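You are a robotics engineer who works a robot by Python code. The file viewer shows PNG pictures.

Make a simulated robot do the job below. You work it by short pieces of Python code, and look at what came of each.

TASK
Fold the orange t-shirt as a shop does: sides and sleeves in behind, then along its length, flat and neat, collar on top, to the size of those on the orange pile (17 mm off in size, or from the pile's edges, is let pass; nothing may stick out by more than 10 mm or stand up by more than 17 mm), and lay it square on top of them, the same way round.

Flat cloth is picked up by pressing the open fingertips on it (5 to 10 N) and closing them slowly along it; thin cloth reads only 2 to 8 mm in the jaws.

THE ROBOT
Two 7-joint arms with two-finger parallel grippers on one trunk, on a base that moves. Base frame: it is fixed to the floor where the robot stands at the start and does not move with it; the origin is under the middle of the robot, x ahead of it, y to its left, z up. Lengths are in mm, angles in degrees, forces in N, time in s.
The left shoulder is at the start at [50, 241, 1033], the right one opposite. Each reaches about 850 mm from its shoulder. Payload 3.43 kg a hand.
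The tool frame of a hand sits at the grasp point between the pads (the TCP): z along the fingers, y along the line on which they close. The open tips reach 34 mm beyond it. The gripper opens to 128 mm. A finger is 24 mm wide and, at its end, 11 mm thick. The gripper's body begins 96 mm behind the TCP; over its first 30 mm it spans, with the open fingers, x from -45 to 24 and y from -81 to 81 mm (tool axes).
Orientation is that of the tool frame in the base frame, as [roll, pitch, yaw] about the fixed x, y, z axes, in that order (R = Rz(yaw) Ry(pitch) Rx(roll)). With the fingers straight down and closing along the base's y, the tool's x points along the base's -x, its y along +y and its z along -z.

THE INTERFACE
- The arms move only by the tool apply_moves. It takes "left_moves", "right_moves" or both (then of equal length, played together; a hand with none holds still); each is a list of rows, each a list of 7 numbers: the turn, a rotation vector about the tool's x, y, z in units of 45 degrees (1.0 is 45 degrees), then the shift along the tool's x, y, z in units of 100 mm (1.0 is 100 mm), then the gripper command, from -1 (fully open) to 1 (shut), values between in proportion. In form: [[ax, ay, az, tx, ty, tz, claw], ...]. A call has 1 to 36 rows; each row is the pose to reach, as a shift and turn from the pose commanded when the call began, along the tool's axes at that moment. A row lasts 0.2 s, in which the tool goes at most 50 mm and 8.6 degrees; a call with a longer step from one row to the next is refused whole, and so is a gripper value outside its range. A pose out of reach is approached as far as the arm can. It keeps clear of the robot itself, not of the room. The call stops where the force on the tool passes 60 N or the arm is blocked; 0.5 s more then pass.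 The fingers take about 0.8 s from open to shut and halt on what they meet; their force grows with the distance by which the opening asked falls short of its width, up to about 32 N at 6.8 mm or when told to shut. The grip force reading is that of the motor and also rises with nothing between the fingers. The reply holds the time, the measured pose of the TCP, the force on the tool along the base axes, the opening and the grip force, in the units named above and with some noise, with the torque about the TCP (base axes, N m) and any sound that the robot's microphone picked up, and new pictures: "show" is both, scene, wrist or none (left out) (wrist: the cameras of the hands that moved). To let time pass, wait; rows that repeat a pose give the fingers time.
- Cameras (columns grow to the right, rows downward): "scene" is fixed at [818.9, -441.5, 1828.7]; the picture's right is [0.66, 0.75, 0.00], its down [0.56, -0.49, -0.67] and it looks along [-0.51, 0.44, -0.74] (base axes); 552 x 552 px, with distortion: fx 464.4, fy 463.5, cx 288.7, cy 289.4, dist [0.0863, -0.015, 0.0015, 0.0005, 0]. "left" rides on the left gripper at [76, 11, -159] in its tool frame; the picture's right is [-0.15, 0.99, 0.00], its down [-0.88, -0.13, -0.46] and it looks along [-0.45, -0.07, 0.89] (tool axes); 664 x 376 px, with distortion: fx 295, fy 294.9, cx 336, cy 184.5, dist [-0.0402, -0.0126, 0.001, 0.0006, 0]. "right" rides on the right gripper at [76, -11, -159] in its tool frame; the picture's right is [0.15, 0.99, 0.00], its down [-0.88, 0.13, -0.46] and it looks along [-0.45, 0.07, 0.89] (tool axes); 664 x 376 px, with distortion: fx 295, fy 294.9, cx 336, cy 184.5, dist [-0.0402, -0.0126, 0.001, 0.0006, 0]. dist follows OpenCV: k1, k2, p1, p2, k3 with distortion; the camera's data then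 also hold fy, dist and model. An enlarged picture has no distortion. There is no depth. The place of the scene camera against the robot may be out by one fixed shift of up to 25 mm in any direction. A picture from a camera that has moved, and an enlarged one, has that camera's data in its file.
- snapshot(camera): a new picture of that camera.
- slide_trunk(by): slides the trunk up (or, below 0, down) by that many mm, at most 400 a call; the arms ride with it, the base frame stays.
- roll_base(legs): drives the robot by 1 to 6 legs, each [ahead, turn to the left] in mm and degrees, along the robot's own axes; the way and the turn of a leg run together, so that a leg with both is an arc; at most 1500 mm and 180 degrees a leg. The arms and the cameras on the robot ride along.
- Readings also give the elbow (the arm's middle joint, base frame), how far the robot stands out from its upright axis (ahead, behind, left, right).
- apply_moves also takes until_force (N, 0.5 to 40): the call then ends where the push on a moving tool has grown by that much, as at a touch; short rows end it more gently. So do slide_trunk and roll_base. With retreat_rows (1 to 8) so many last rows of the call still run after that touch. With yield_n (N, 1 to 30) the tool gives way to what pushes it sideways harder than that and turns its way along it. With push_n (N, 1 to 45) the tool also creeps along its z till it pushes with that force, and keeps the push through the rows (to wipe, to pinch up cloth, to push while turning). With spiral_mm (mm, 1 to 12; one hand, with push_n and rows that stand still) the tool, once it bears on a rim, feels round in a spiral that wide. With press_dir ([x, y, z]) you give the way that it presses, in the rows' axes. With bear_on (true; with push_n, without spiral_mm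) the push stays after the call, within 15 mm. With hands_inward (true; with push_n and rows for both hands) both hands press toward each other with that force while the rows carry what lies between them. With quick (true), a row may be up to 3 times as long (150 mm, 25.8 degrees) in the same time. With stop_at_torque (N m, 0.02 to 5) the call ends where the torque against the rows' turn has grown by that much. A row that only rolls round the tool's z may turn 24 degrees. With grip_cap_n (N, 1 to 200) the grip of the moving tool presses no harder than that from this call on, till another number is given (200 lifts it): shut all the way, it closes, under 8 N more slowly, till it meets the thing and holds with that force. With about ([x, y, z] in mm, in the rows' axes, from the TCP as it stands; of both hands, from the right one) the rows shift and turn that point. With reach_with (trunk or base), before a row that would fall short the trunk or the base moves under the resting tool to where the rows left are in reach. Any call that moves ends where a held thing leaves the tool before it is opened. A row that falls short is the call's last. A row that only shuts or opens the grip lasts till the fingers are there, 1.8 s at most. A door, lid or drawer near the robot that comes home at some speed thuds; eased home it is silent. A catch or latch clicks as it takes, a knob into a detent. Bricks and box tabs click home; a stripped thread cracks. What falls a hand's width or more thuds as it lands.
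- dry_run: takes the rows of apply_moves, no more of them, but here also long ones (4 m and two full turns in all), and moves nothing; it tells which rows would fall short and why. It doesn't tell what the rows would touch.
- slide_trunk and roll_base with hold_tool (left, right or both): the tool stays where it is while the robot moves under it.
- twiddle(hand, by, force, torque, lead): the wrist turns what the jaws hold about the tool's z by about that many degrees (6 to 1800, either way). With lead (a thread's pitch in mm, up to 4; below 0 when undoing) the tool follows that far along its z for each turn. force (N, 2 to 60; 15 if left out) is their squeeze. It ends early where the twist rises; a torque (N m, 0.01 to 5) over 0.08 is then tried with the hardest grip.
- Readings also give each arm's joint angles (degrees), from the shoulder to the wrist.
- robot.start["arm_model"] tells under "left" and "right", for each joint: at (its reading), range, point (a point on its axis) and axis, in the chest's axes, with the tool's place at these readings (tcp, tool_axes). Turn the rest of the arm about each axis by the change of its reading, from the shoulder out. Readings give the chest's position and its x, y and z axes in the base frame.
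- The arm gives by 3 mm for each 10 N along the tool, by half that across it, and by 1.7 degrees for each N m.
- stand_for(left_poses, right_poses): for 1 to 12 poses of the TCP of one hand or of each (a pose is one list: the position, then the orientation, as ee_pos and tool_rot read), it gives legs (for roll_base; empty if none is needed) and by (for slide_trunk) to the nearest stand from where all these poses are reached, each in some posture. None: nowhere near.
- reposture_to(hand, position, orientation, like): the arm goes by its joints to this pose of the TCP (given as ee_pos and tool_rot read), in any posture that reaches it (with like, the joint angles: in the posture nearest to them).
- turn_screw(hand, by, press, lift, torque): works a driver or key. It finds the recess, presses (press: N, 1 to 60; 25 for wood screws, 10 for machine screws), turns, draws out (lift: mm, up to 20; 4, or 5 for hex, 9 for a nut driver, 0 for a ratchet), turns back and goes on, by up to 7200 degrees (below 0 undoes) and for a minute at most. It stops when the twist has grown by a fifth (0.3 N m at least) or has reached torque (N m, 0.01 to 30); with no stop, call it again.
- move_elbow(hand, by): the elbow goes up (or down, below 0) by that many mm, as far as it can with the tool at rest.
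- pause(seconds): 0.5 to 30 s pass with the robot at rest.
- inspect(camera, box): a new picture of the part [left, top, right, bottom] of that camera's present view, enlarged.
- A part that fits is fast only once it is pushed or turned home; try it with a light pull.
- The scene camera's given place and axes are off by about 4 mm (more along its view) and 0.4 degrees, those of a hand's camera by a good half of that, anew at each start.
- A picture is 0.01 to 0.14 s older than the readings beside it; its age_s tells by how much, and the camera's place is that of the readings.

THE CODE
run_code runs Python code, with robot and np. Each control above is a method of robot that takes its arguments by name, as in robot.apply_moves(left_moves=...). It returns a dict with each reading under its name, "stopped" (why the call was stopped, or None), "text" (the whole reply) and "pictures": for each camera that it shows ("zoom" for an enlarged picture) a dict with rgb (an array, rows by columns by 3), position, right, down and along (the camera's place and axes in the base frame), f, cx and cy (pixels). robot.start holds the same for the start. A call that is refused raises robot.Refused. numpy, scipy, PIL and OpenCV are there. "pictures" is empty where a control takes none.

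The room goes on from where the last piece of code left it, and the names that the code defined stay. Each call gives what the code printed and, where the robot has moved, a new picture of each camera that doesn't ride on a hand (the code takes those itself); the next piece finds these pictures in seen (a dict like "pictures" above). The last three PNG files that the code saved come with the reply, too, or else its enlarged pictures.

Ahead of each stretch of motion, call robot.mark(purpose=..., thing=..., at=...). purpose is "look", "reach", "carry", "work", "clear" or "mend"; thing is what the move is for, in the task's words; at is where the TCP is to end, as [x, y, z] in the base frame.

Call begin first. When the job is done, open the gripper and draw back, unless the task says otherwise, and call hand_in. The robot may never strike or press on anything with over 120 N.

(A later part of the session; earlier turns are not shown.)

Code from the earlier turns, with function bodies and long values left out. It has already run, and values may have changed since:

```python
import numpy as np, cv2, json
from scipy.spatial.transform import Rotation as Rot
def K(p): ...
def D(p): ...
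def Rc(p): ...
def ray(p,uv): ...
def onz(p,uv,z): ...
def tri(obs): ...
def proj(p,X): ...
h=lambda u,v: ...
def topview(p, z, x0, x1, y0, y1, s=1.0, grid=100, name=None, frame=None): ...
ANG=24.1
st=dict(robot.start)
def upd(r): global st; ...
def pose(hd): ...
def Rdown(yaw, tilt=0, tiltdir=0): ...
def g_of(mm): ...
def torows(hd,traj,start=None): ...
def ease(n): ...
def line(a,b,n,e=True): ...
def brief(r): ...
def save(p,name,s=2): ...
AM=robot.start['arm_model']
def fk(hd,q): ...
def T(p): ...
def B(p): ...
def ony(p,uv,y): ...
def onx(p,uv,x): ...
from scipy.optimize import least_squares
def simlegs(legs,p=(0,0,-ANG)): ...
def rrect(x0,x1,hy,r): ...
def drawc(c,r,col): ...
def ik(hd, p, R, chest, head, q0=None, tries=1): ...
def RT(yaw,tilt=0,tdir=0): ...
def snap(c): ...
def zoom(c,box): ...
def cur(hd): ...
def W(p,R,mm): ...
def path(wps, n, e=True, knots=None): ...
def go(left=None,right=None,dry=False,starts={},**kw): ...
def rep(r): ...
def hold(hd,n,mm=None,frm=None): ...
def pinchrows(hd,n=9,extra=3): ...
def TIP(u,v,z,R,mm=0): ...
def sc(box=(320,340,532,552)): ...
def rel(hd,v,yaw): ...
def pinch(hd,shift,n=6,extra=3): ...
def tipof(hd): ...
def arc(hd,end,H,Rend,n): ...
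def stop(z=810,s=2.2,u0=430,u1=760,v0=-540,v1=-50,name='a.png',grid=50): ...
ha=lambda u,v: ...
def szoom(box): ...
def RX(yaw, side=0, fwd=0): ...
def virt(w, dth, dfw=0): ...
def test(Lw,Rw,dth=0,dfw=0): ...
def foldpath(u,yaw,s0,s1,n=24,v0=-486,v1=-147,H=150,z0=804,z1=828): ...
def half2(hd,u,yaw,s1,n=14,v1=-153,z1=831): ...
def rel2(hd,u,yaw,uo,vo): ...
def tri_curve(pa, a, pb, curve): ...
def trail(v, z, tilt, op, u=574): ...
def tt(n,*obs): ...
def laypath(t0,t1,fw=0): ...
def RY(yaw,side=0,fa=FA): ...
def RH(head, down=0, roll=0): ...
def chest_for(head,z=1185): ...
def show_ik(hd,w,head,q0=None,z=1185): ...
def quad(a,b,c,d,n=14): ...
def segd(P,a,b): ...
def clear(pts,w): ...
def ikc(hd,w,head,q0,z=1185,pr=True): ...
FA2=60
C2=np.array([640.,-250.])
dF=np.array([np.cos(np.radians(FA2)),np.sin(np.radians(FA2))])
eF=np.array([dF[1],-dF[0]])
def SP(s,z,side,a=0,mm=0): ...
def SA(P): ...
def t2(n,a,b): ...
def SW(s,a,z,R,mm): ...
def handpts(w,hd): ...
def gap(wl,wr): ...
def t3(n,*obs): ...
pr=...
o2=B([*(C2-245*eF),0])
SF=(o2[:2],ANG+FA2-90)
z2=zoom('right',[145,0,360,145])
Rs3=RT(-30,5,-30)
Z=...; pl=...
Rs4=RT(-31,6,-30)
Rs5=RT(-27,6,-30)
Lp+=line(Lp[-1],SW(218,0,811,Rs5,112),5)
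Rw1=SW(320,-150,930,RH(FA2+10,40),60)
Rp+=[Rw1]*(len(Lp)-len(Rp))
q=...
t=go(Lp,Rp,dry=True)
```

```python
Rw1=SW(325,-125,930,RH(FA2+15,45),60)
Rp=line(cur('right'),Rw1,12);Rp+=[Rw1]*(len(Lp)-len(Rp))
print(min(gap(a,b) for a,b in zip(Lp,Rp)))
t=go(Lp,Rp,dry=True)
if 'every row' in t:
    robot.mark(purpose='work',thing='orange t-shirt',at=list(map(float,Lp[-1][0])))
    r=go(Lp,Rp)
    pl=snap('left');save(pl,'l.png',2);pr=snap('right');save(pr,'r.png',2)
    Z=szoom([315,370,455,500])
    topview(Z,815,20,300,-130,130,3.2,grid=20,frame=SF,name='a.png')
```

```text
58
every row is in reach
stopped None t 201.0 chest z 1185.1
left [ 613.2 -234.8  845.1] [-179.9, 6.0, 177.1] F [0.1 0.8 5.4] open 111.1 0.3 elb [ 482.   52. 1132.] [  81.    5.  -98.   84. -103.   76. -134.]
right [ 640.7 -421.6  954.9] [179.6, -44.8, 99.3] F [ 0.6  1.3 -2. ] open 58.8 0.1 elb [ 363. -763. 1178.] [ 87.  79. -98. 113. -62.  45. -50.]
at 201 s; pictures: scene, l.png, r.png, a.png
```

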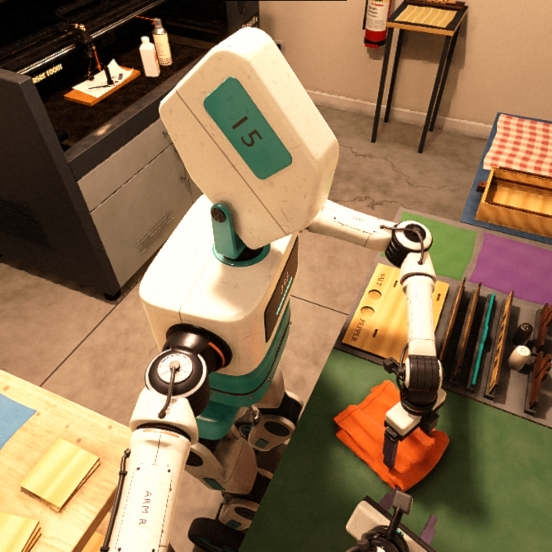

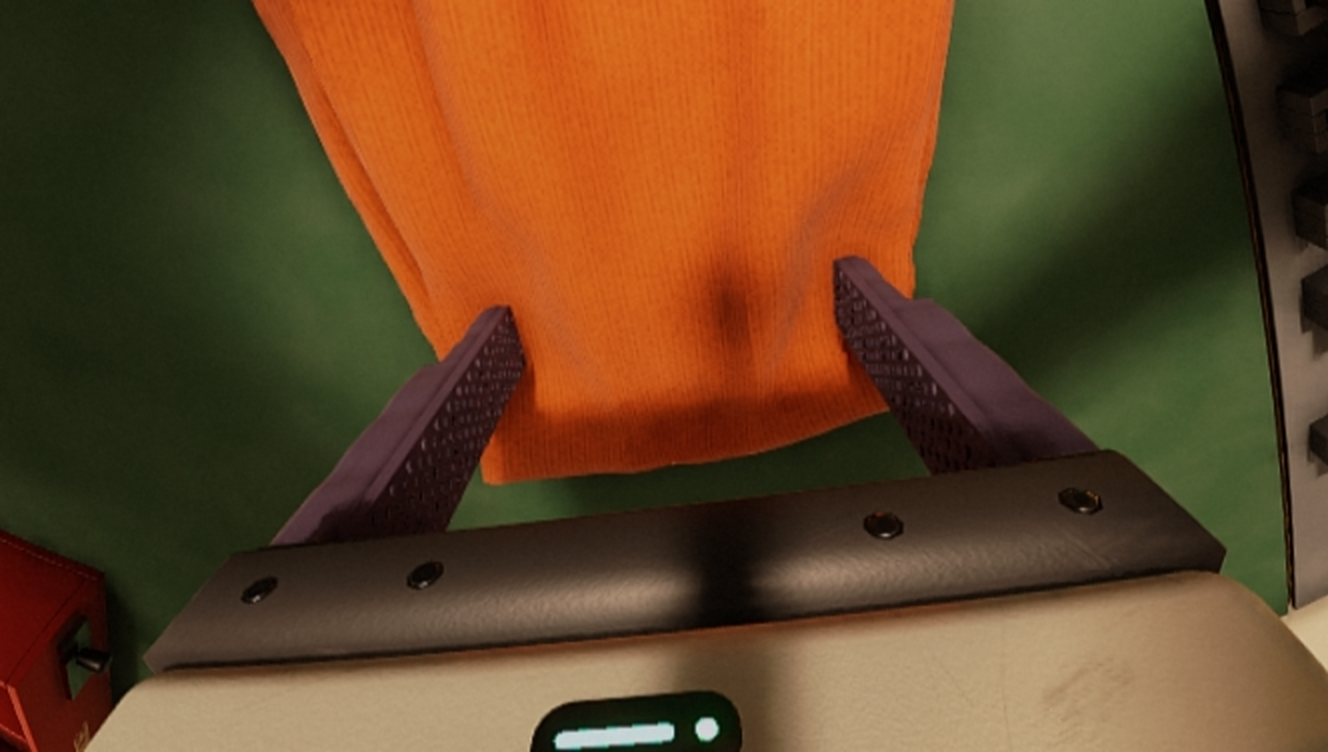

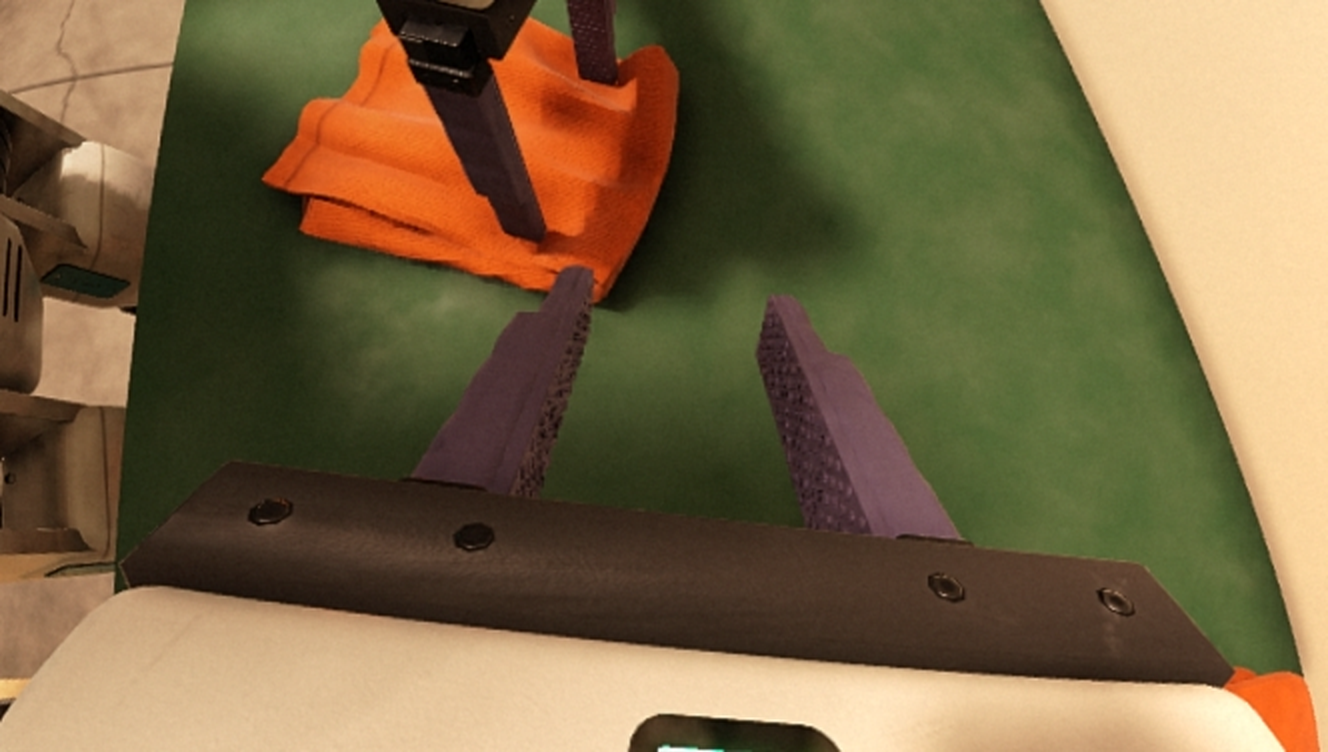

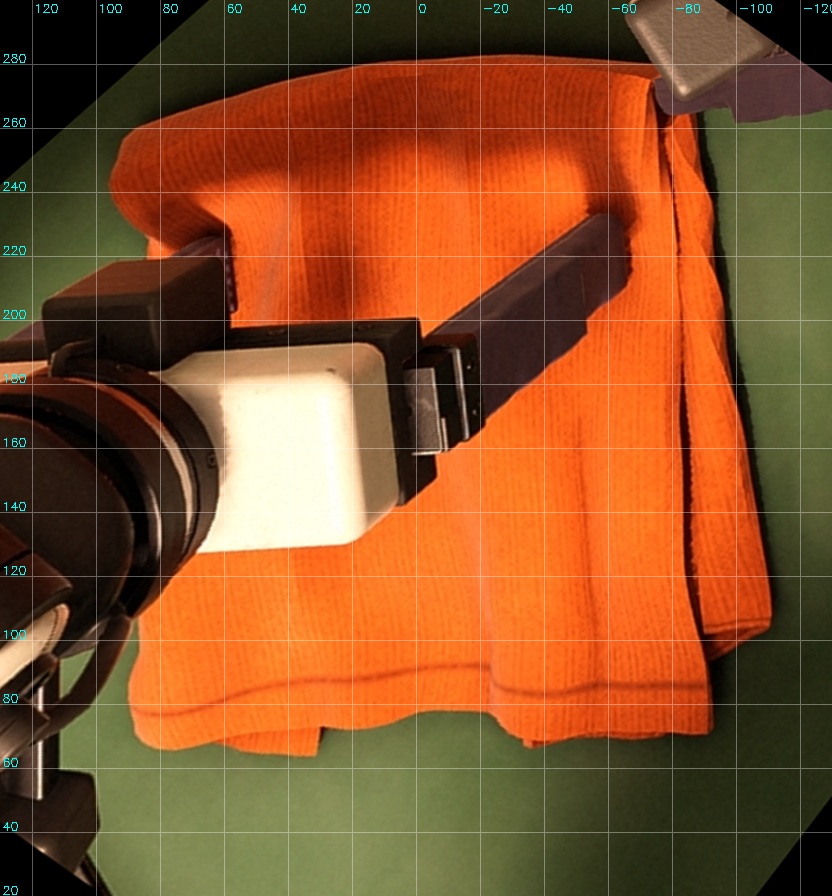

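```python
z2=zoom('right',[120,40,320,160]);save(z2,'r.png',1.7)
Z2=szoom([325,405,415,495]);save(Z2,'c.png',1.5)
t3('shoulder near',(pr,(302,229),2),(Z,np.array(proj(Z,B([*(C2+(104-245)*eF-110*dF),815])))*1.5,1.5))
t3('hem near',(pr,(263,180),2),(Z,np.array(proj(Z,B([*(C2+(71-245)*eF-92*dF),815])))*1.5,1.5))
for hdg,dn in ((75,40),(90,40),(100,45)):
    Ra_=RH(hdg,dn)
    pc=B([*(C2+(125-245)*eF-100*dF),806]);w=(pc-Ra_.apply([-12,0,34]),Ra_,1.0)
    print(hdg,dn,gap(cur('left'),w));ikc('right',w,7.7,st['right_joint angles']);go(None,[w],dry=True)
```

```text
shoulder near [ 461.9 -269.7  804.4] s,a,z [ 100.6 -106.1  804.4] [0.1 0.1]
hem near [ 443.7 -242.2  815.5] s,a,z [ 71.1 -91.4 815.5] [0.7 0.7]
75 40 68
  q [  34.   69.  -79.  134. -138.   25.    5.] err 0.0 sh [ 244. -476. 1185.] elb [ 357. -745. 1078.] wr [ 435. -469.  989.] {'lid': -26, 'box': 117, 'wood': 239, 'table': 65}
every row is in reach
90 40 48
  q [  67.   66. -109.  126.  -90.   19.  -40.] err 0.0 sh [ 244. -476. 1185.] elb [ 408. -733. 1124.] wr [ 486. -476.  989.] {'lid': 21, 'box': 121, 'wood': 272, 'table': 65}
every row is in reach
100 45 26
  q [  72.   62. -108.  123.  -81.   30.  -50.] err 0.0 sh [ 244. -476. 1185.] elb [ 432. -717. 1129.] wr [ 518. -456. 1005.] {'lid': 37, 'box': 137, 'wood': 272, 'table': 75}
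every row is in reach
at 201 s; pictures: scene, r.png, c.png
```

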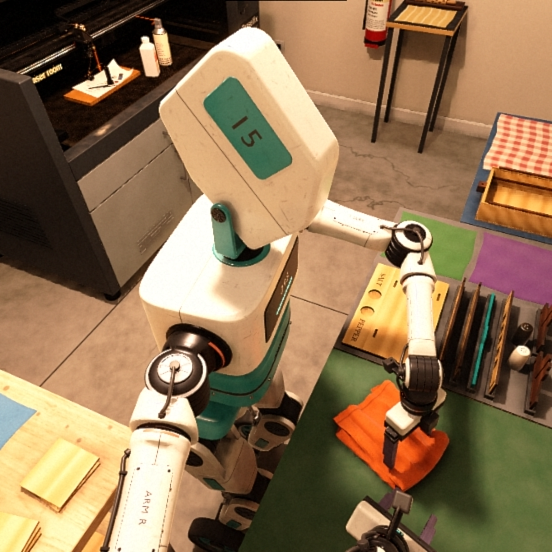

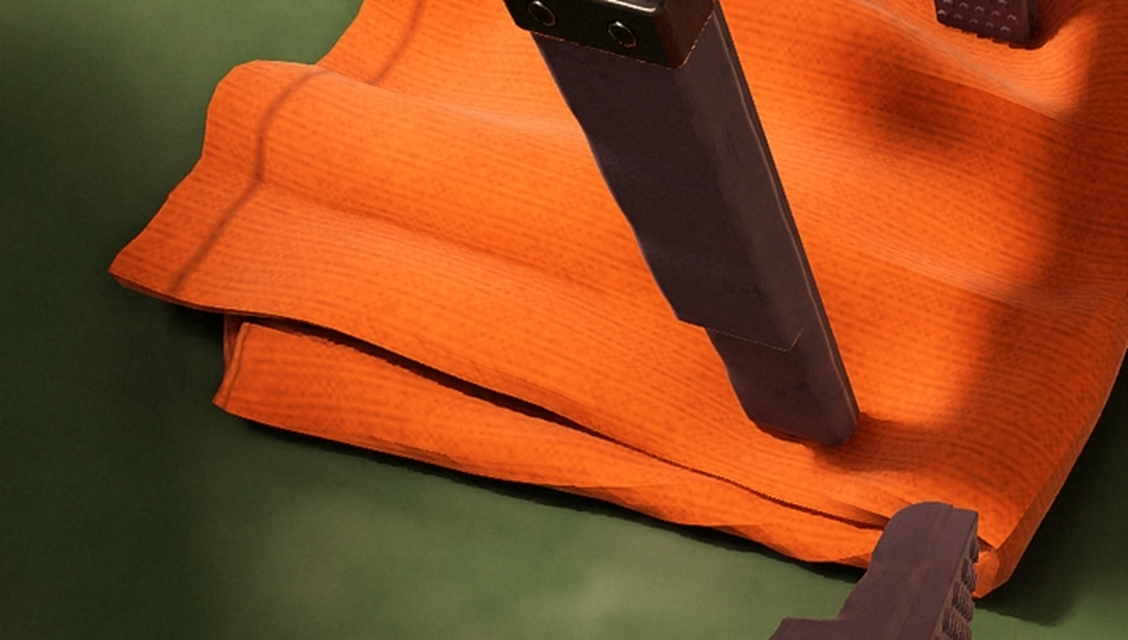

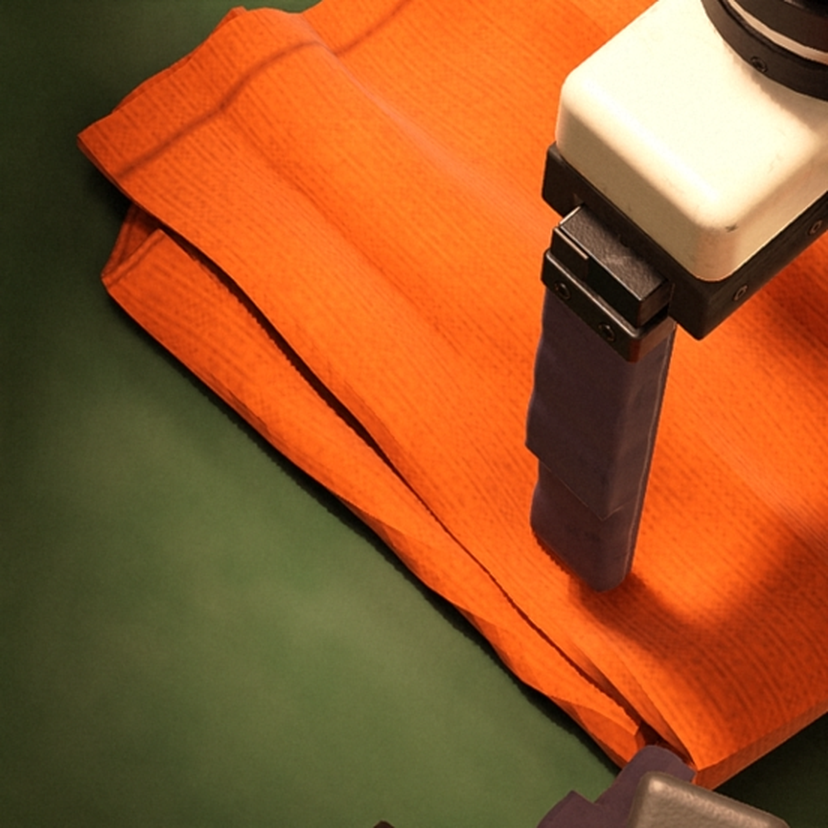

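```python
def ike(hd,w,q0,ez,z=None):
    # posture at pose w with the elbow at height ez
    c=np.array(st['chest position'],float);hh=st['robot x, y, heading'][2]
    if z:c[2]=z
    Rz=Rot.from_euler('z',hh,degrees=True);pc=Rz.inv().apply(w[0]-c);Rm=(Rz.inv()*w[1]).as_matrix()
    lo,hi=np.array(AM[hd]['range']).T
    def f(q):
        a,b,pts=fk(hd,q);return np.r_[a-pc,300*Rot.from_matrix(b@Rm.T).as_rotvec(),0.3*(pts[3][2]+c[2]-ez),0.001*(q-q0)]
    return least_squares(f,np.clip(q0,lo+3,hi-3),bounds=(lo+2,hi-2)).x
def follow(hd,traj,q0=None,z=None,every=4):
    q=np.array(st[hd+'_joint angles'] if q0 is None else q0,float)
    c=np.array(st['chest position'],float);hh=st['robot x, y, heading'][2]
    if z:c[2]=z
    for i,w in enumerate(traj):
        q,e,pts=ik(hd,w[0],w[1],c,hh,q)
        if i%every==every-1 or i==len(traj)-1:print('  ',i,np.round(q),round(e,1),'elb',T(pts[3]).round(),clear(pts,w) if hd=='right' else '')
    return q
def ANC(s,a,z,R):
    pc=B([*(C2+(s-245)*eF+a*dF),z]);return (pc-R.apply([-12,0,34]),R,1.0)
for hdg,dn in ((90,40),(95,42)):
    Ra_=RH(hdg,dn)
    Rp=path([cur('right'),ANC(150,-125,850,Ra_),ANC(119,-101,822,Ra_),ANC(118,-100,806,Ra_)],14)
    print(hdg,dn,min(gap(cur('left'),w) for w in Rp))
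    follow('right',Rp)
    follow('right',Rp,ike('right',cur('right'),np.array(st['right_joint angles']),1260))
```

```text
90 40 30
   3 [  84.   82. -100.  121.  -64.   41.  -51.] 0.0 elb [ 349. -768. 1175.] {'lid': 72, 'box': 142, 'wood': 273, 'table': 178}
   7 [  79.   80. -105.  128.  -69.   32.  -54.] 0.0 elb [ 355. -765. 1166.] {'lid': 52, 'box': 142, 'wood': 273, 'table': 138}
   11 [  73.   70. -111.  131.  -89.   21.  -39.] 0.0 elb [ 399. -742. 1141.] {'lid': 36, 'box': 140, 'wood': 273, 'table': 92}
   13 [  69.   66. -112.  127.  -95.   17.  -36.] 0.0 elb [ 413. -730. 1127.] {'lid': 26, 'box': 124, 'wood': 273, 'table': 65}
   3 [ 125.   77. -145.  121.  -52.   33.  -59.] 0.0 elb [ 362. -761. 1219.] {'lid': 103, 'box': 142, 'wood': 273, 'table': 178}
   7 [ 115.   74. -145.  128.  -55.   24.  -64.] 0.0 elb [ 377. -756. 1210.] {'lid': 84, 'box': 142, 'wood': 273, 'table': 138}
   11 [ 102.   60. -145.  131.  -68.    5.  -53.] 0.0 elb [ 444. -714. 1202.] {'lid': 95, 'box': 144, 'wood': 273, 'table': 92}
   13 [  93.   58. -140.  127.  -95.    3.  -29.] 0.0 elb [ 455. -704. 1178.] {'lid': 88, 'box': 131, 'wood': 273, 'table': 65}
95 42 29
   3 [ 85.  81. -99. 120. -63.  43. -52.] 0.0 elb [ 354. -766. 1176.] {'lid': 74, 'box': 145, 'wood': 273, 'table': 181}
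   7 [  80.   78. -103.  126.  -66.   37.  -56.] 0.0 elb [ 364. -762. 1166.] {'lid': 58, 'box': 143, 'wood': 273, 'table': 143}
   11 [  74.   68. -109.  128.  -81.   27.  -47.] 0.0 elb [ 409. -736. 1143.] {'lid': 40, 'box': 146, 'wood': 273, 'table': 97}
   13 [  71.   64. -111.  125.  -86.   23.  -45.] 0.0 elb [ 423. -724. 1129.] {'lid': 32, 'box': 130, 'wood': 273, 'table': 69}
   3 [ 125.   75. -145.  120.  -50.   35.  -61.] 0.0 elb [ 367. -759. 1223.] {'lid': 109, 'box': 145, 'wood': 273, 'table': 181}
   7 [ 116.   72. -145.  126.  -51.   27.  -67.] 0.0 elb [ 387. -750. 1218.] {'lid': 97, 'box': 143, 'wood': 273, 'table': 143}
   11 [ 104.   57. -145.  128.  -53.   10.  -68.] 0.0 elb [ 453. -705. 1212.] {'lid': 112, 'box': 150, 'wood': 273, 'table': 97}
   13 [  97.   53. -143.  125.  -53.    6.  -69.] 0.0 elb [ 471. -689. 1194.] {'lid': 112, 'box': 137, 'wood': 273, 'table': 69}
at 201 s; pictures: none, as the robot has not moved
```

```python
Ra_=RH(93,42)
robot.mark(purpose='reach',thing='orange t-shirt',at=list(map(float,ANC(118,-100,805,Ra_)[0])))
r=upd(robot.move_elbow(hand='right',by=32));rep(r)
Rp=path([cur('right'),ANC(175,-150,860,Ra_),ANC(122,-108,828,Ra_),ANC(119,-101,815,Ra_)],13)
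print(min(gap(cur('left'),w) for w in Rp));follow('right',Rp)
t=go(None,Rp,dry=True)
if 'every row' in t:
    r=go(None,Rp)
    pr=snap('right');save(pr,'r.png',2)
    Z2=szoom([325,405,415,495]);save(Z2,'c.png',1.5)
```

```text
stopped None t 202.1 chest z 1183.7
left [ 613.2 -234.9  845.1] [180.0, 6.1, 177.1] F [-0.7  2.4  3.7] open 111.1 0.0 elb [ 483.   51. 1134.] [  81.    5.  -98.   84. -102.   76. -134.]
right [ 640.8 -421.5  955.2] [179.5, -44.8, 99.4] F [-0.1  2.  -2.3] open 58.8 0.1 elb [ 369. -759. 1207.] [ 114.   77. -129.  113.  -54.   40.  -55.]
38
   3 [ 112.   79. -131.  119.  -55.   38.  -59.] 0.0 elb [ 360. -764. 1200.] {'lid': 90, 'box': 136, 'wood': 272, 'table': 172}
   7 [ 105.   78. -134.  126.  -56.   32.  -68.] 0.0 elb [ 365. -762. 1191.] {'lid': 69, 'box': 130, 'wood': 272, 'table': 133}
   11 [ 102.   58. -144.  130.  -69.    8.  -53.] 0.0 elb [ 452. -707. 1205.] {'lid': 104, 'box': 149, 'wood': 272, 'table': 91}
   12 [ 100.   54. -145.  128.  -69.    5.  -52.] 0.0 elb [ 466. -693. 1201.] {'lid': 111, 'box': 144, 'wood': 272, 'table': 78}
every row is in reach
stopped None t 205.2 chest z 1184.5
left [ 613.2 -234.9  845. ] [180.0, 6.0, 177.1] F [0.  2.5 4.2] open 111.1 0.3 elb [ 483.   51. 1134.] [  81.    5.  -98.   84. -102.   76. -134.]
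right [ 480.3 -291.   846.8] [-179.6, -48.3, 116.7] F [-1.5  0.4 -1.3] open 0.0 25.2 elb [ 435. -720. 1156.] [  84.   63. -125.  128.  -87.   16.  -39.]
at 205 s; pictures: scene, r.png, c.png
```

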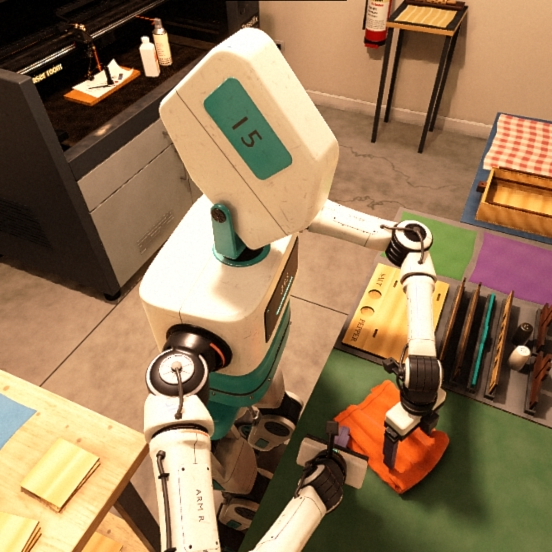

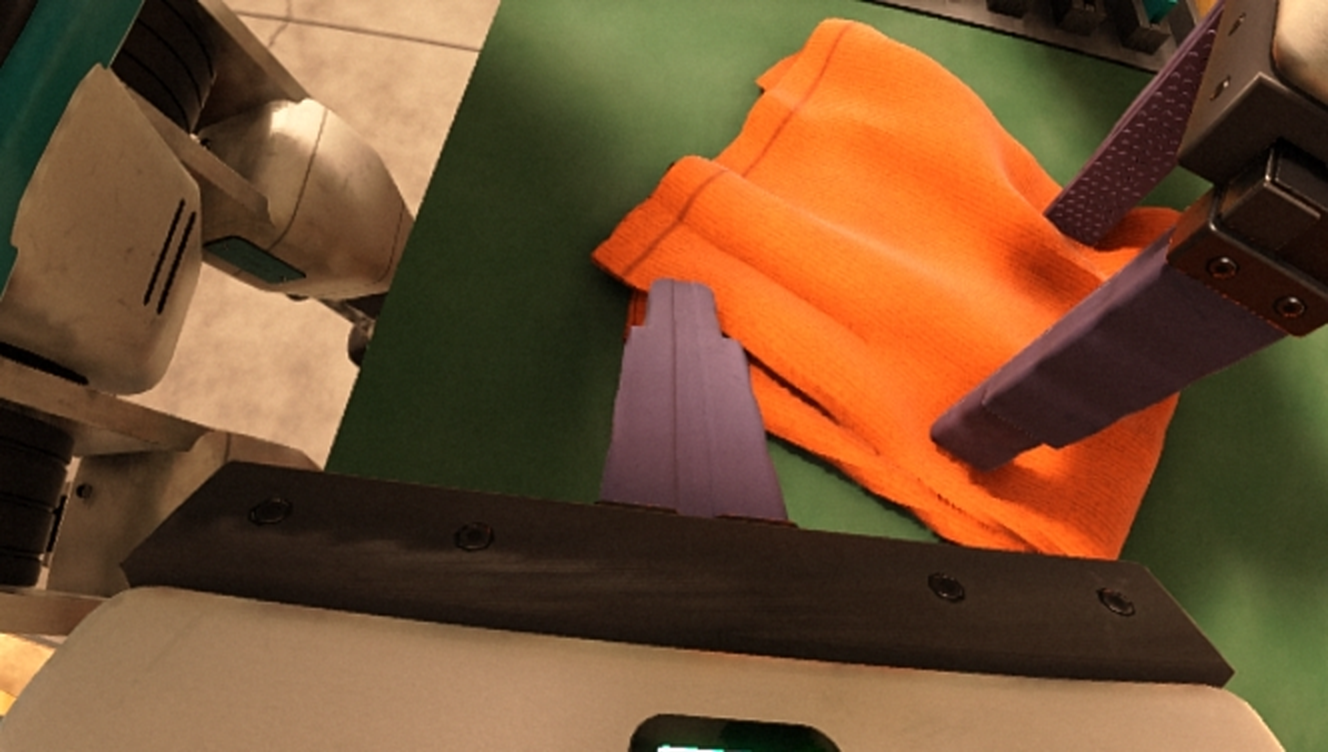

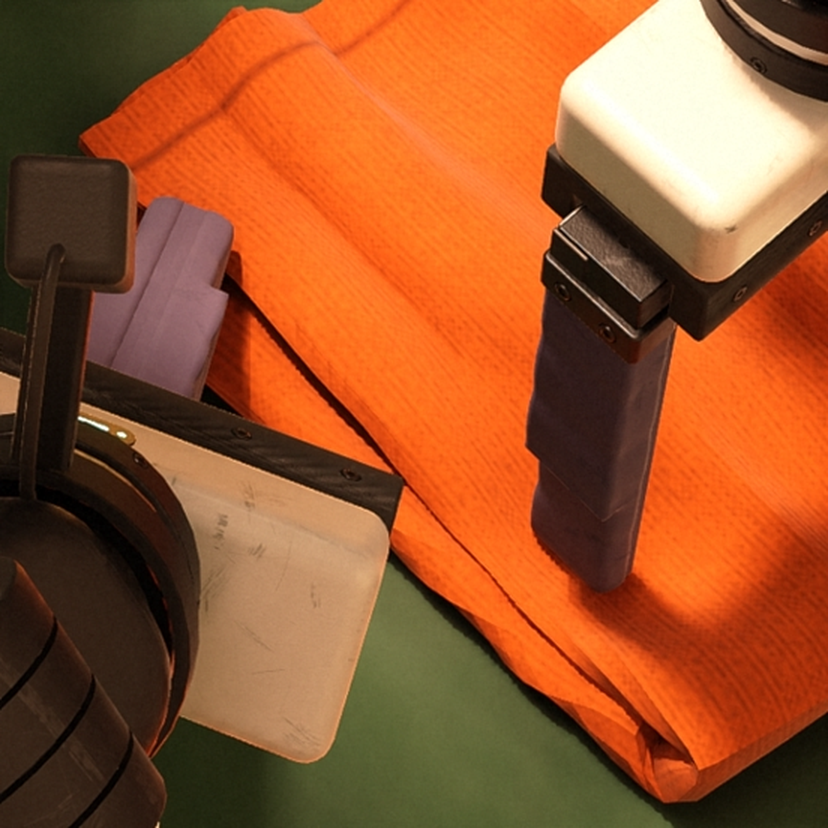

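```python
robot.mark(purpose='work',thing='orange t-shirt',at=list(map(float,ANC(119,-100.5,801,Ra_)[0])))
r=go(None,line(cur('right'),ANC(119,-100.5,798,Ra_),7,e=False),until_force=6)
p_,R_=pose('right');print(SA(T(p_+R_.apply([-12,0,34]))))
Lp=line(cur('left'),SW(237,1,812,RT(-25,6,-30),112),6)
robot.mark(purpose='work',thing='orange t-shirt',at=list(map(float,Lp[-1][0])))
r=go(Lp,None)
pr=snap('right');save(pr,'r.png',2);pl=snap('left');save(pl,'l.png',2)
Z=szoom([315,370,465,510])
topview(Z,815,40,320,-130,130,3.2,grid=20,frame=SF,name='a.png');
```

```text
stopped stopped in row 7 (right hand): the force on the tool changed by as much as was asked; the commanded pose now lies on the row's line, as far along as the tool got t 207.1 chest z 1185.1
left [ 613.  -234.8  845.9] [-179.9, 6.1, 177.1] F [0.6 2.5 3.5] open 111.1 0.1 elb [ 483.   52. 1135.] [  81.    5.  -98.   84. -102.   76. -134.]
right [ 481.1 -291.3  835.6] [179.8, -48.1, 117.2] F [-0.5 -1.6  0.6] open 0.0 24.7 elb [ 437. -718. 1149.] [  81.   62. -124.  126.  -89.   16.  -39.]
: [[0.8484, 0.5294, 0.0004], [-0.5294, 0.8484, 0.0], [-0.0003, -0.0002, 1.0]]
stops so far: 1
stopped in row 7 (right hand): the force on the tool changed by as much as was asked; the commanded pose now lies on the row's line, as far along as the tool got
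[ 118.7 -100.7  804. ]
stopped None t 208.6 chest z 1185.2
left [ 631.  -243.2  845.5] [-179.5, 5.6, 179.2] F [-0.6  0.5  4.3] open 111.1 0.0 elb [ 485.   36. 1133.] [  81.    2.  -98.   77. -101.   76. -136.]
right [ 481.2 -291.4  835.6] [179.8, -48.1, 117.2] F [-0.1 -1.6  0.7] open 0.0 24.6 elb [ 437. -718. 1149.] [  81.   62. -124.  126.  -89.   16.  -39.]
at 210 s; pictures: scene, r.png, l.png, a.png
```

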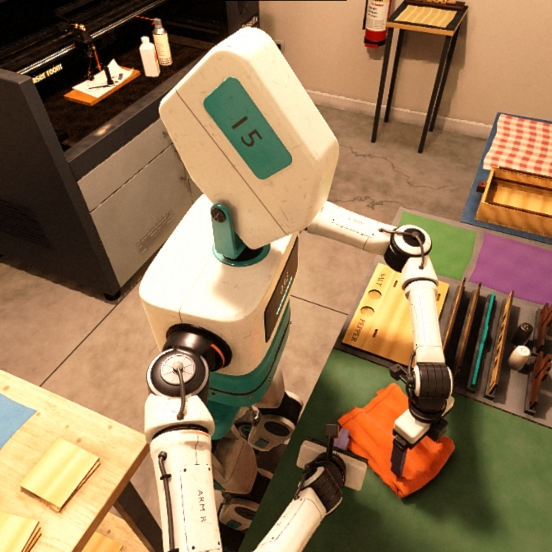

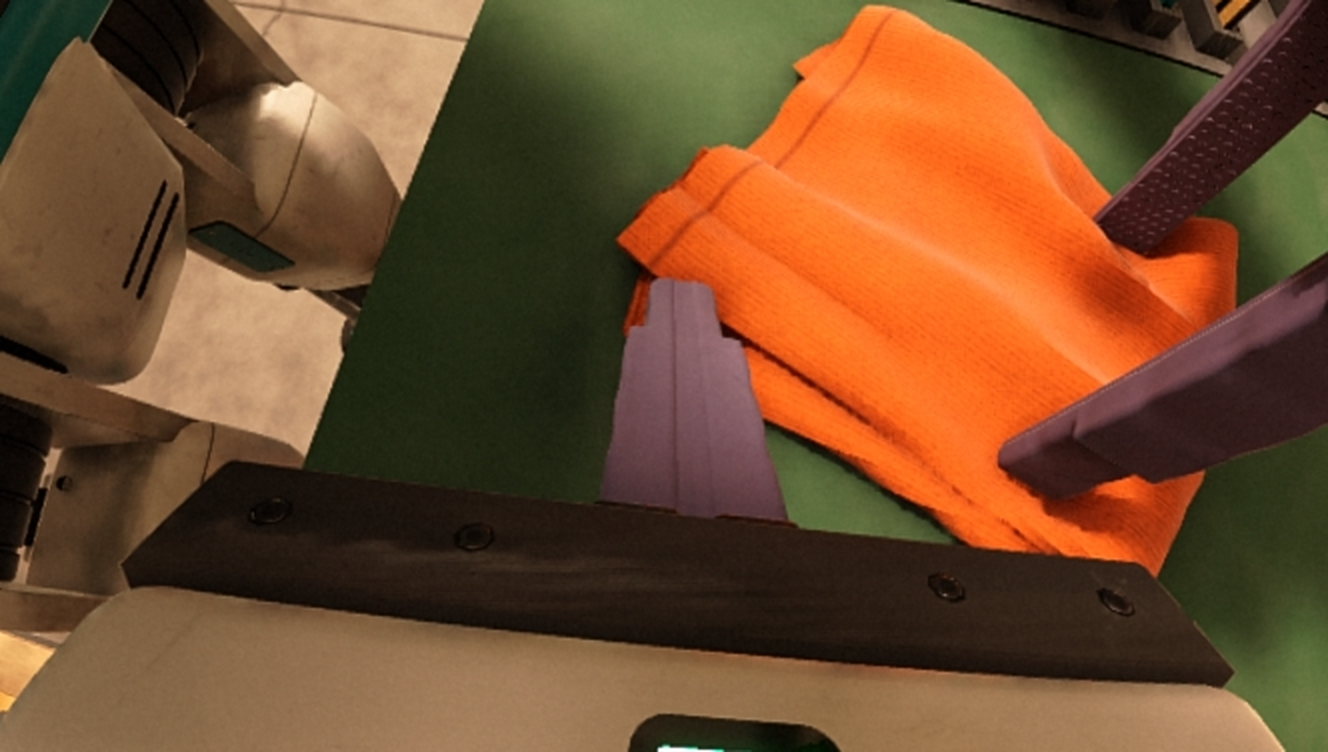

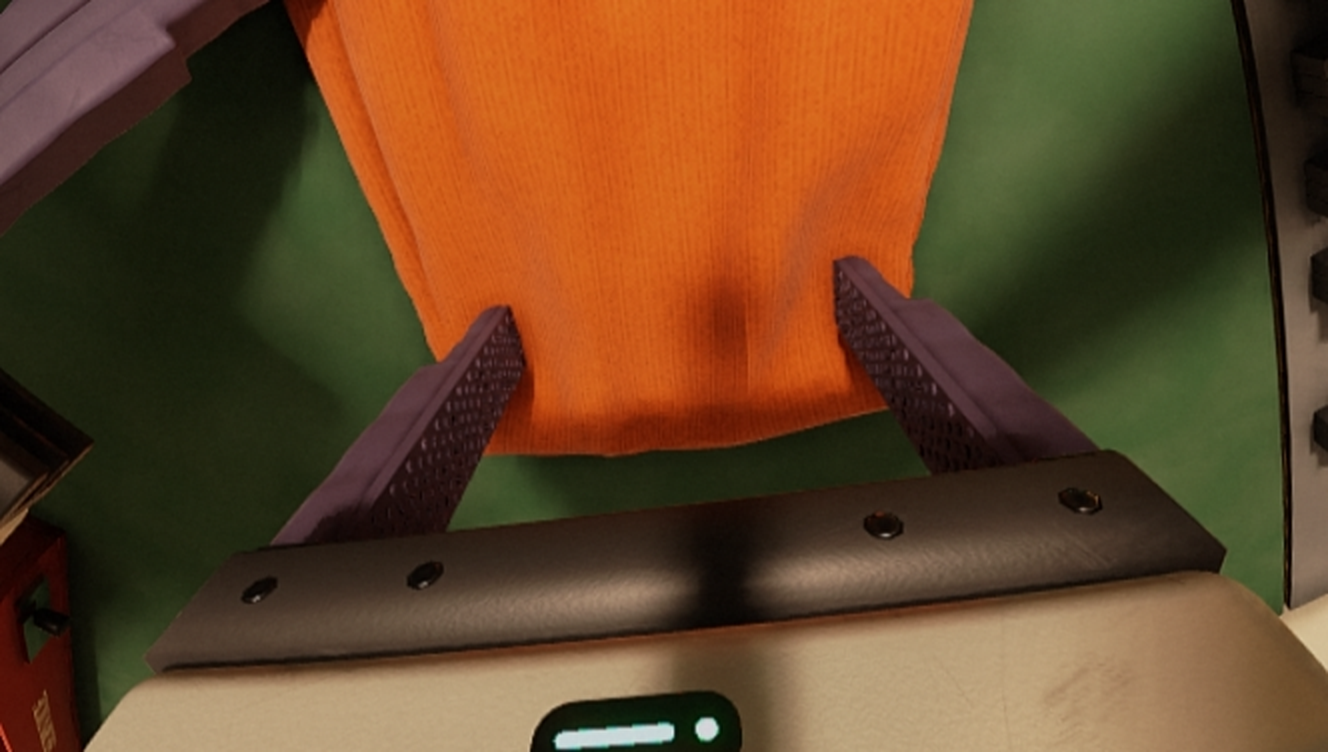

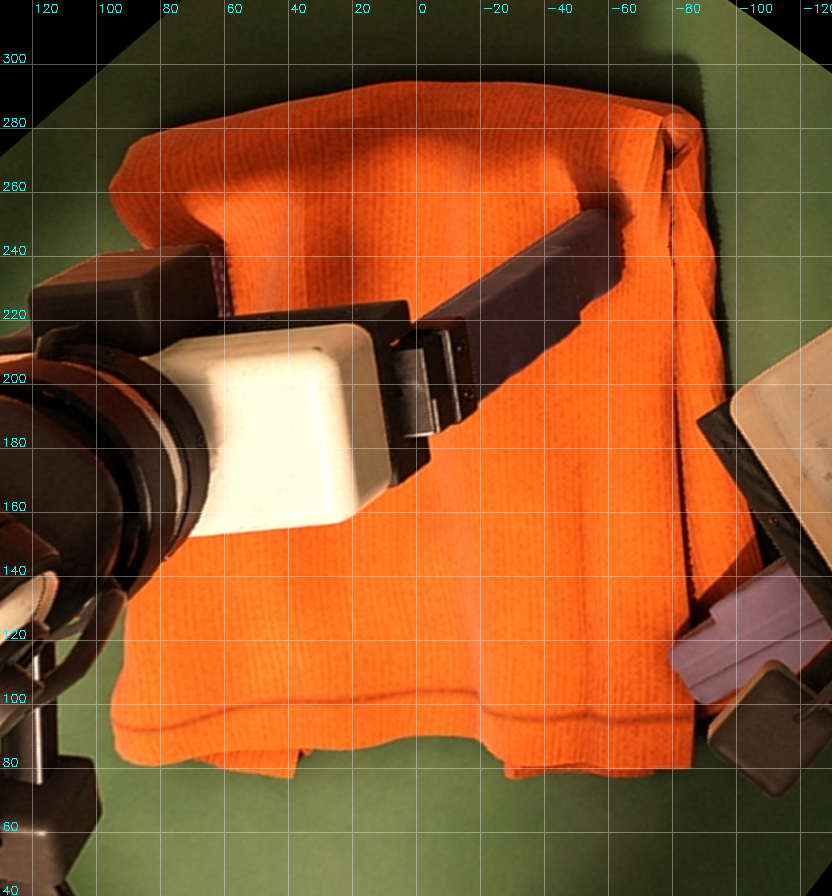

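```python
Rb0=RT(-25,6,-30)
Rb1=Rot.from_rotvec(B([*eF,0])*np.radians(4.0))*Rb0
def both_tips(w):
    p,R,g=w;op=(1-g)*64
    return [SA(T(p+R.apply([0,sg*(op/2+5),34]))) for sg in(-1,1)]
w1=SW(240,1,815.2,Rb1,112);w2=SW(256,0,815.2,Rb1,112)
print(both_tips(cur('left')),both_tips(w1),both_tips(w2),gap(w1,cur('right')),gap(w2,cur('right')))
Lp=path([cur('left'),w1,w2],8,knots=[0,1,3])
t=go(Lp,None,dry=True)
```

```text
[array([242.5, -59.4, 812.2]), array([231.8,  62.1, 811.1])] [array([245.3, -59.7, 811.5]), array([234.7,  61.6, 818.9])] [array([261.3, -60.7, 811.5]), array([250.7,  60.7, 818.9])] 34 32
every row is in reach
at 210 s; pictures: scene
```

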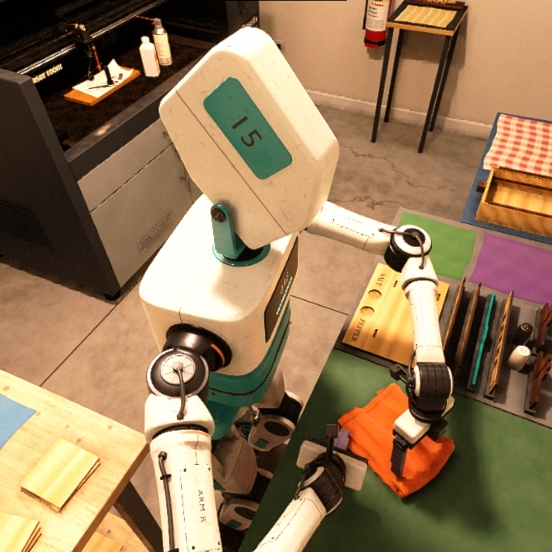

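```python
w1=SW(240,1,814.3,Rb1,112);w2=SW(256,0,814.3,Rb1,112)
Lp=path([cur('left'),w1,w2],8,knots=[0,1,3])
robot.mark(purpose='work',thing='orange t-shirt',at=list(map(float,Lp[-1][0])))
r=go(Lp,None)
pr=snap('right');save(pr,'r.png',2);pl=snap('left');save(pl,'l.png',2)
Z=szoom([315,370,465,510])
topview(Z,815,40,320,-130,130,3.2,grid=20,frame=SF,name='a.png');
```

```text
stopped None t 212.0 chest z 1185.2
left [ 645.2 -256.1  847.7] [176.5, 6.5, 178.6] F [0.1 1.3 2. ] open 111.0 0.1 elb [ 487.    9. 1138.] [  82.   -3.  -99.   72. -102.   77. -136.]
right [ 481.2 -291.4  835.6] [179.8, -48.1, 117.2] F [-0.1 -1.5  0.6] open 0.0 25.1 elb [ 437. -718. 1149.] [  81.   62. -124.  126.  -89.   16.  -39.]
at 212 s; pictures: scene, r.png, l.png, a.png
```

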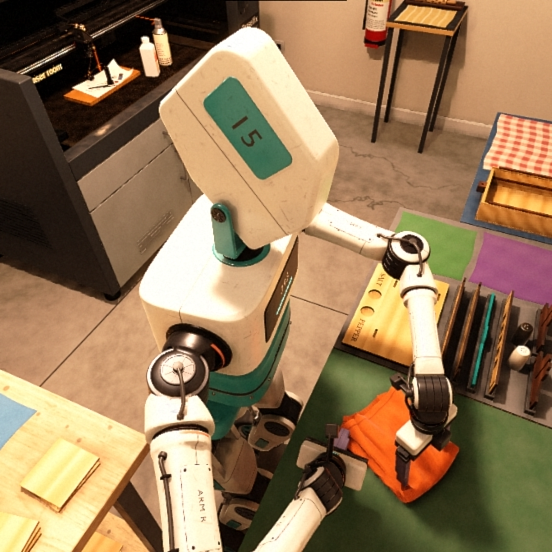

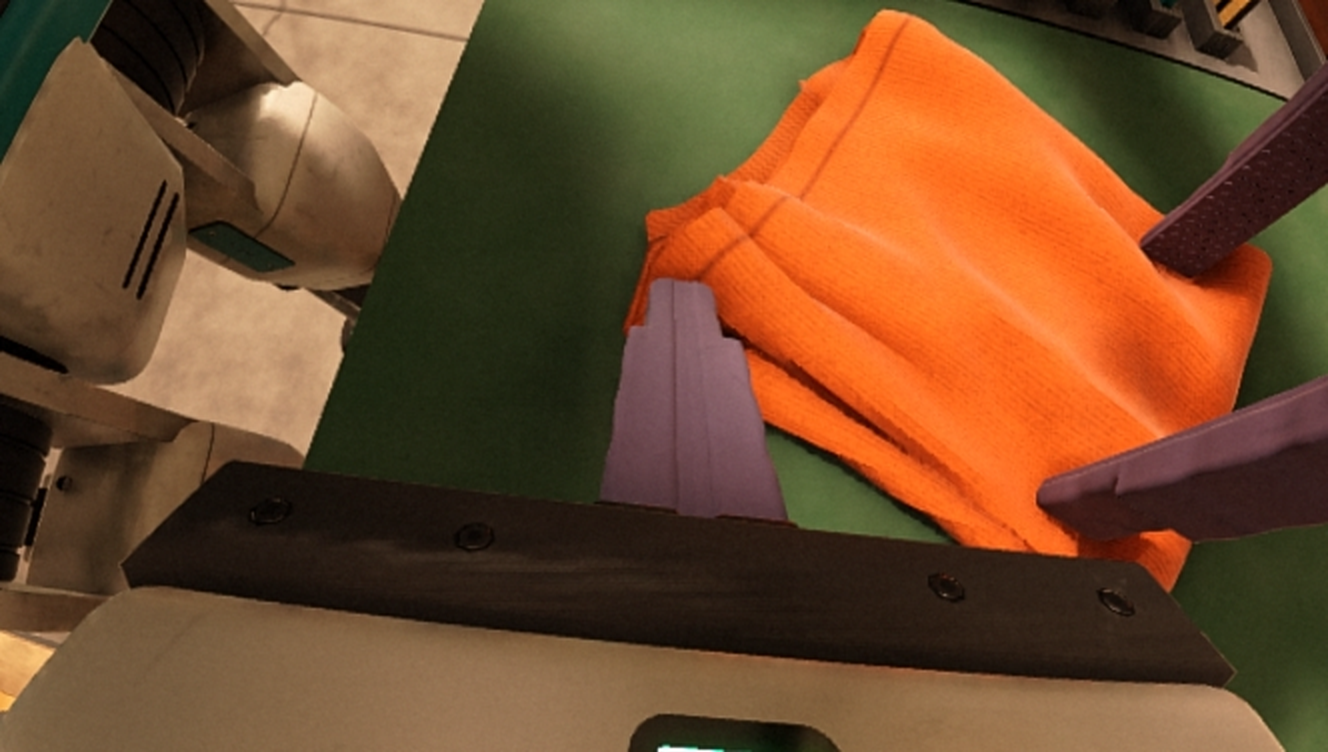

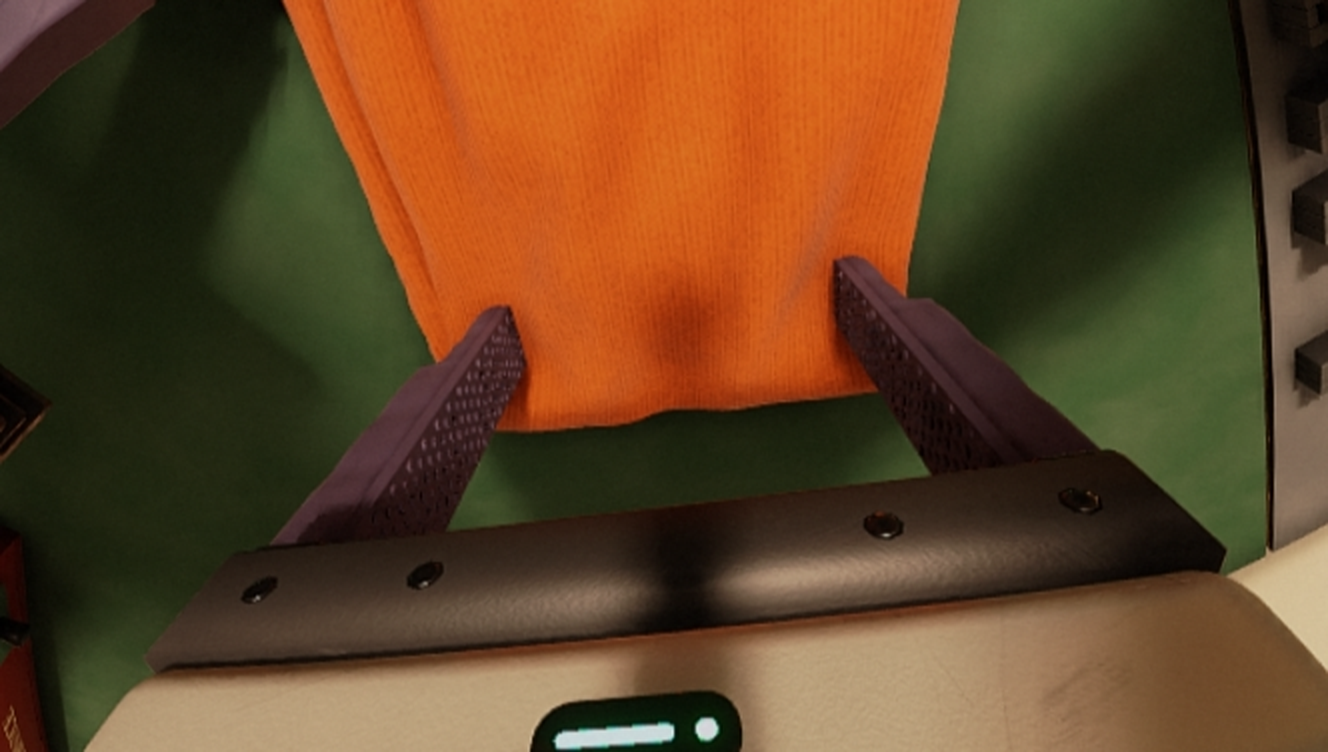

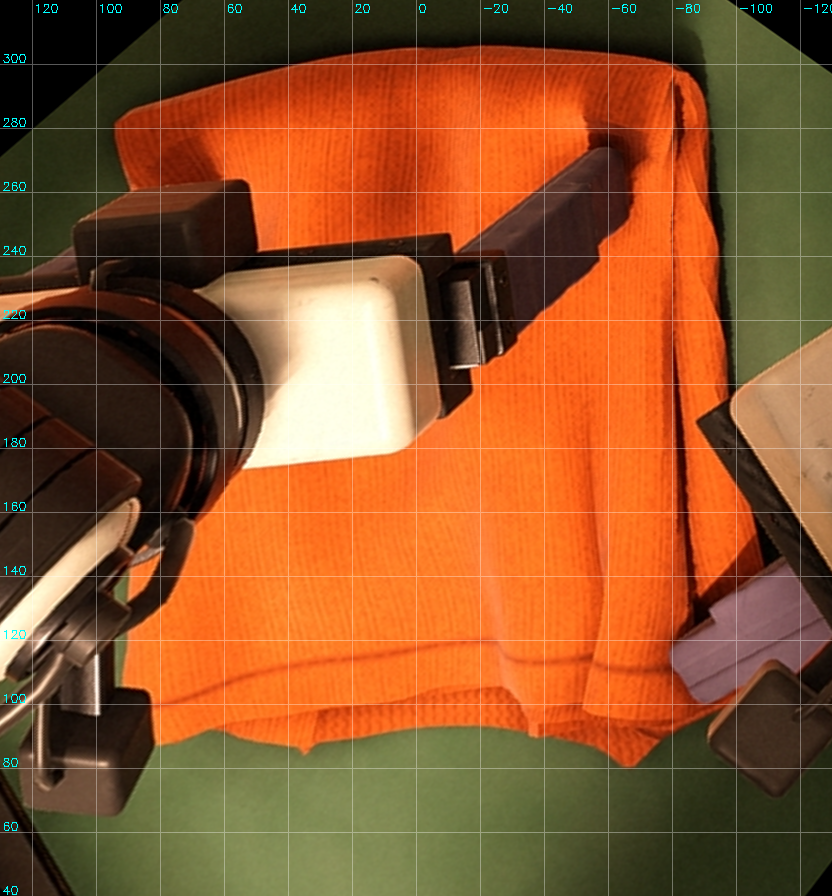

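```python
for tl in (6,3,0):
    Rp_=RT(62,tl,152)
    wps=[cur('left'),SW(262,0,870,RT(0,5,-30),100),SW(300,0,860,Rp_,46),SW(306,-2,803,Rp_,46)]
    Lp=path(wps,22);print(tl);go(Lp,None,dry=True);follow('left',Lp,every=11)
for sC in (250,230):
    w=SW(sC,33,868,RH(62,5),70);print(sC);ikc('right',w,7.7,np.array([80,50,-120,105,-90,-30,-20.]))
```

```text
6
left hand would fall short: row 17, 18, 19, 20, 21, 22 (row 17: the arm would meet the robot's body; short by 6.0 mm and 8.0 degrees; no clear posture reaches the last pose from here; it does with the base 100.0 mm ahead and 0.0 to the left; it does with the tool turned by [-1.0, -15.0, 0.0] degrees about the base axes; with reach_with the robot looks for a place from which the rows are in reach)
   10 [ 85.  -7. -92.  61. -95.  86. -99.] 0.0 elb [ 490.  -13. 1159.] 
   21 [ 77. -21. -90.  30. -99.  85. -74.] 19.2 elb [ 471.  -89. 1121.] 
3
left hand would fall short: row 18, 19, 20, 21, 22 (row 18: the arm would meet the robot's body; short by 2.0 mm and 3.0 degrees; no clear posture reaches the last pose from here; it does with the base 100.0 mm ahead and 0.0 to the left; it does with the tool turned by [-1.0, -15.0, 0.0] degrees about the base axes; with reach_with the robot looks for a place from which the rows are in reach)
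   10 [ 85.  -6. -92.  63. -96.  85. -98.] 0.0 elb [ 490.   -7. 1158.] 
   21 [  77.  -21.  -90.   30. -100.   84.  -74.] 8.3 elb [ 470.  -89. 1120.] 
0
left hand would fall short: row 21, 22 (row 21: the arm would meet the robot's body; short by 8.0 mm and 0.0 degrees; the last pose is in reach with the trunk moved by -50.0 mm; with reach_with the robot looks for a place from which the rows are in reach)
   10 [ 85.  -5. -92.  65. -96.  84. -98.] 0.0 elb [ 490.   -2. 1158.] 
   21 [ 78. -20. -93.  33. -97.  81. -72.] 0.0 elb [ 473.  -82. 1123.] 
250
  q [  70.   49. -124.  102.  -95.  -40.  -19.] err 0.0 sh [ 244. -476. 1185.] elb [ 472. -669. 1100.] wr [ 535. -461.  892.] {'lid': 55, 'box': 64, 'wood': 272, 'table': 35}
230
  q [  68.   48. -123.  105.  -92.  -40.  -24.] err 0.0 sh [ 244. -476. 1185.] elb [ 470. -668. 1094.] wr [ 517. -451.  892.] {'lid': 51, 'box': 71, 'wood': 272, 'table': 35}
at 212 s; pictures: scene
```

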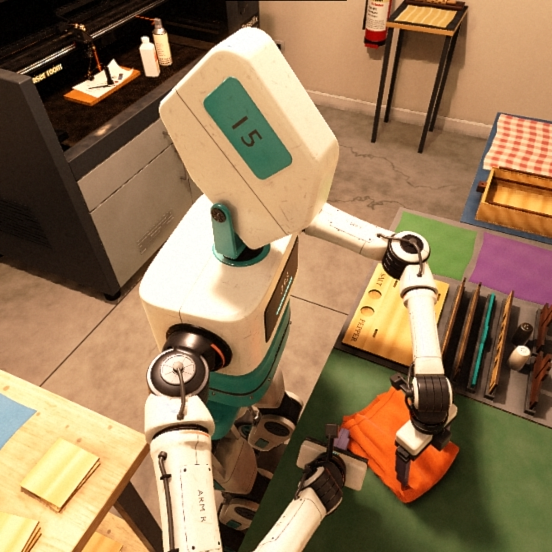

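```python
def shifted(w,ds,da=0,dz=0): return (w[0]+B([*(ds*eF+da*dF),dz]),w[1],w[2])
Rb2=Rot.from_rotvec(B([*eF,0])*np.radians(0.5))*Rb0
wl1=SW(256,0,811,Rb2,112)
wr0=shifted(cur('right'),0,0,-0.7)
Lp=line(cur('left'),wl1,2,e=False)+line(wl1,shifted(wl1,-48),9)
Rp=[wr0]*2+line(wr0,shifted(wr0,-48),9)
follow('right',Rp,every=6);print(min(gap(a,b) for a,b in zip(Lp,Rp)))
t=go(Lp,Rp,dry=True)
for tl in (6,):
    Rp_=RT(62,tl,152)
    wps=[cur('left'),SW(215,0,870,RT(0,5,-30),100),SW(252,0,860,Rp_,46),SW(258,-2,803,Rp_,46)]
    go(path(wps,22),None,dry=True)
```

```text
5 [  77.   62. -121.  129. -105.   16.  -24.] 0.0 elb [ 436. -716. 1139.] {'lid': 48, 'box': 137, 'wood': 273, 'table': 66}
   10 [  69.   61. -114.  133. -122.   20.  -10.] 0.0 elb [ 430. -716. 1117.] {'lid': 26, 'box': 139, 'wood': 273, 'table': 66}
36
every row is in reach
every row is in reach
at 212 s; pictures: scene
```

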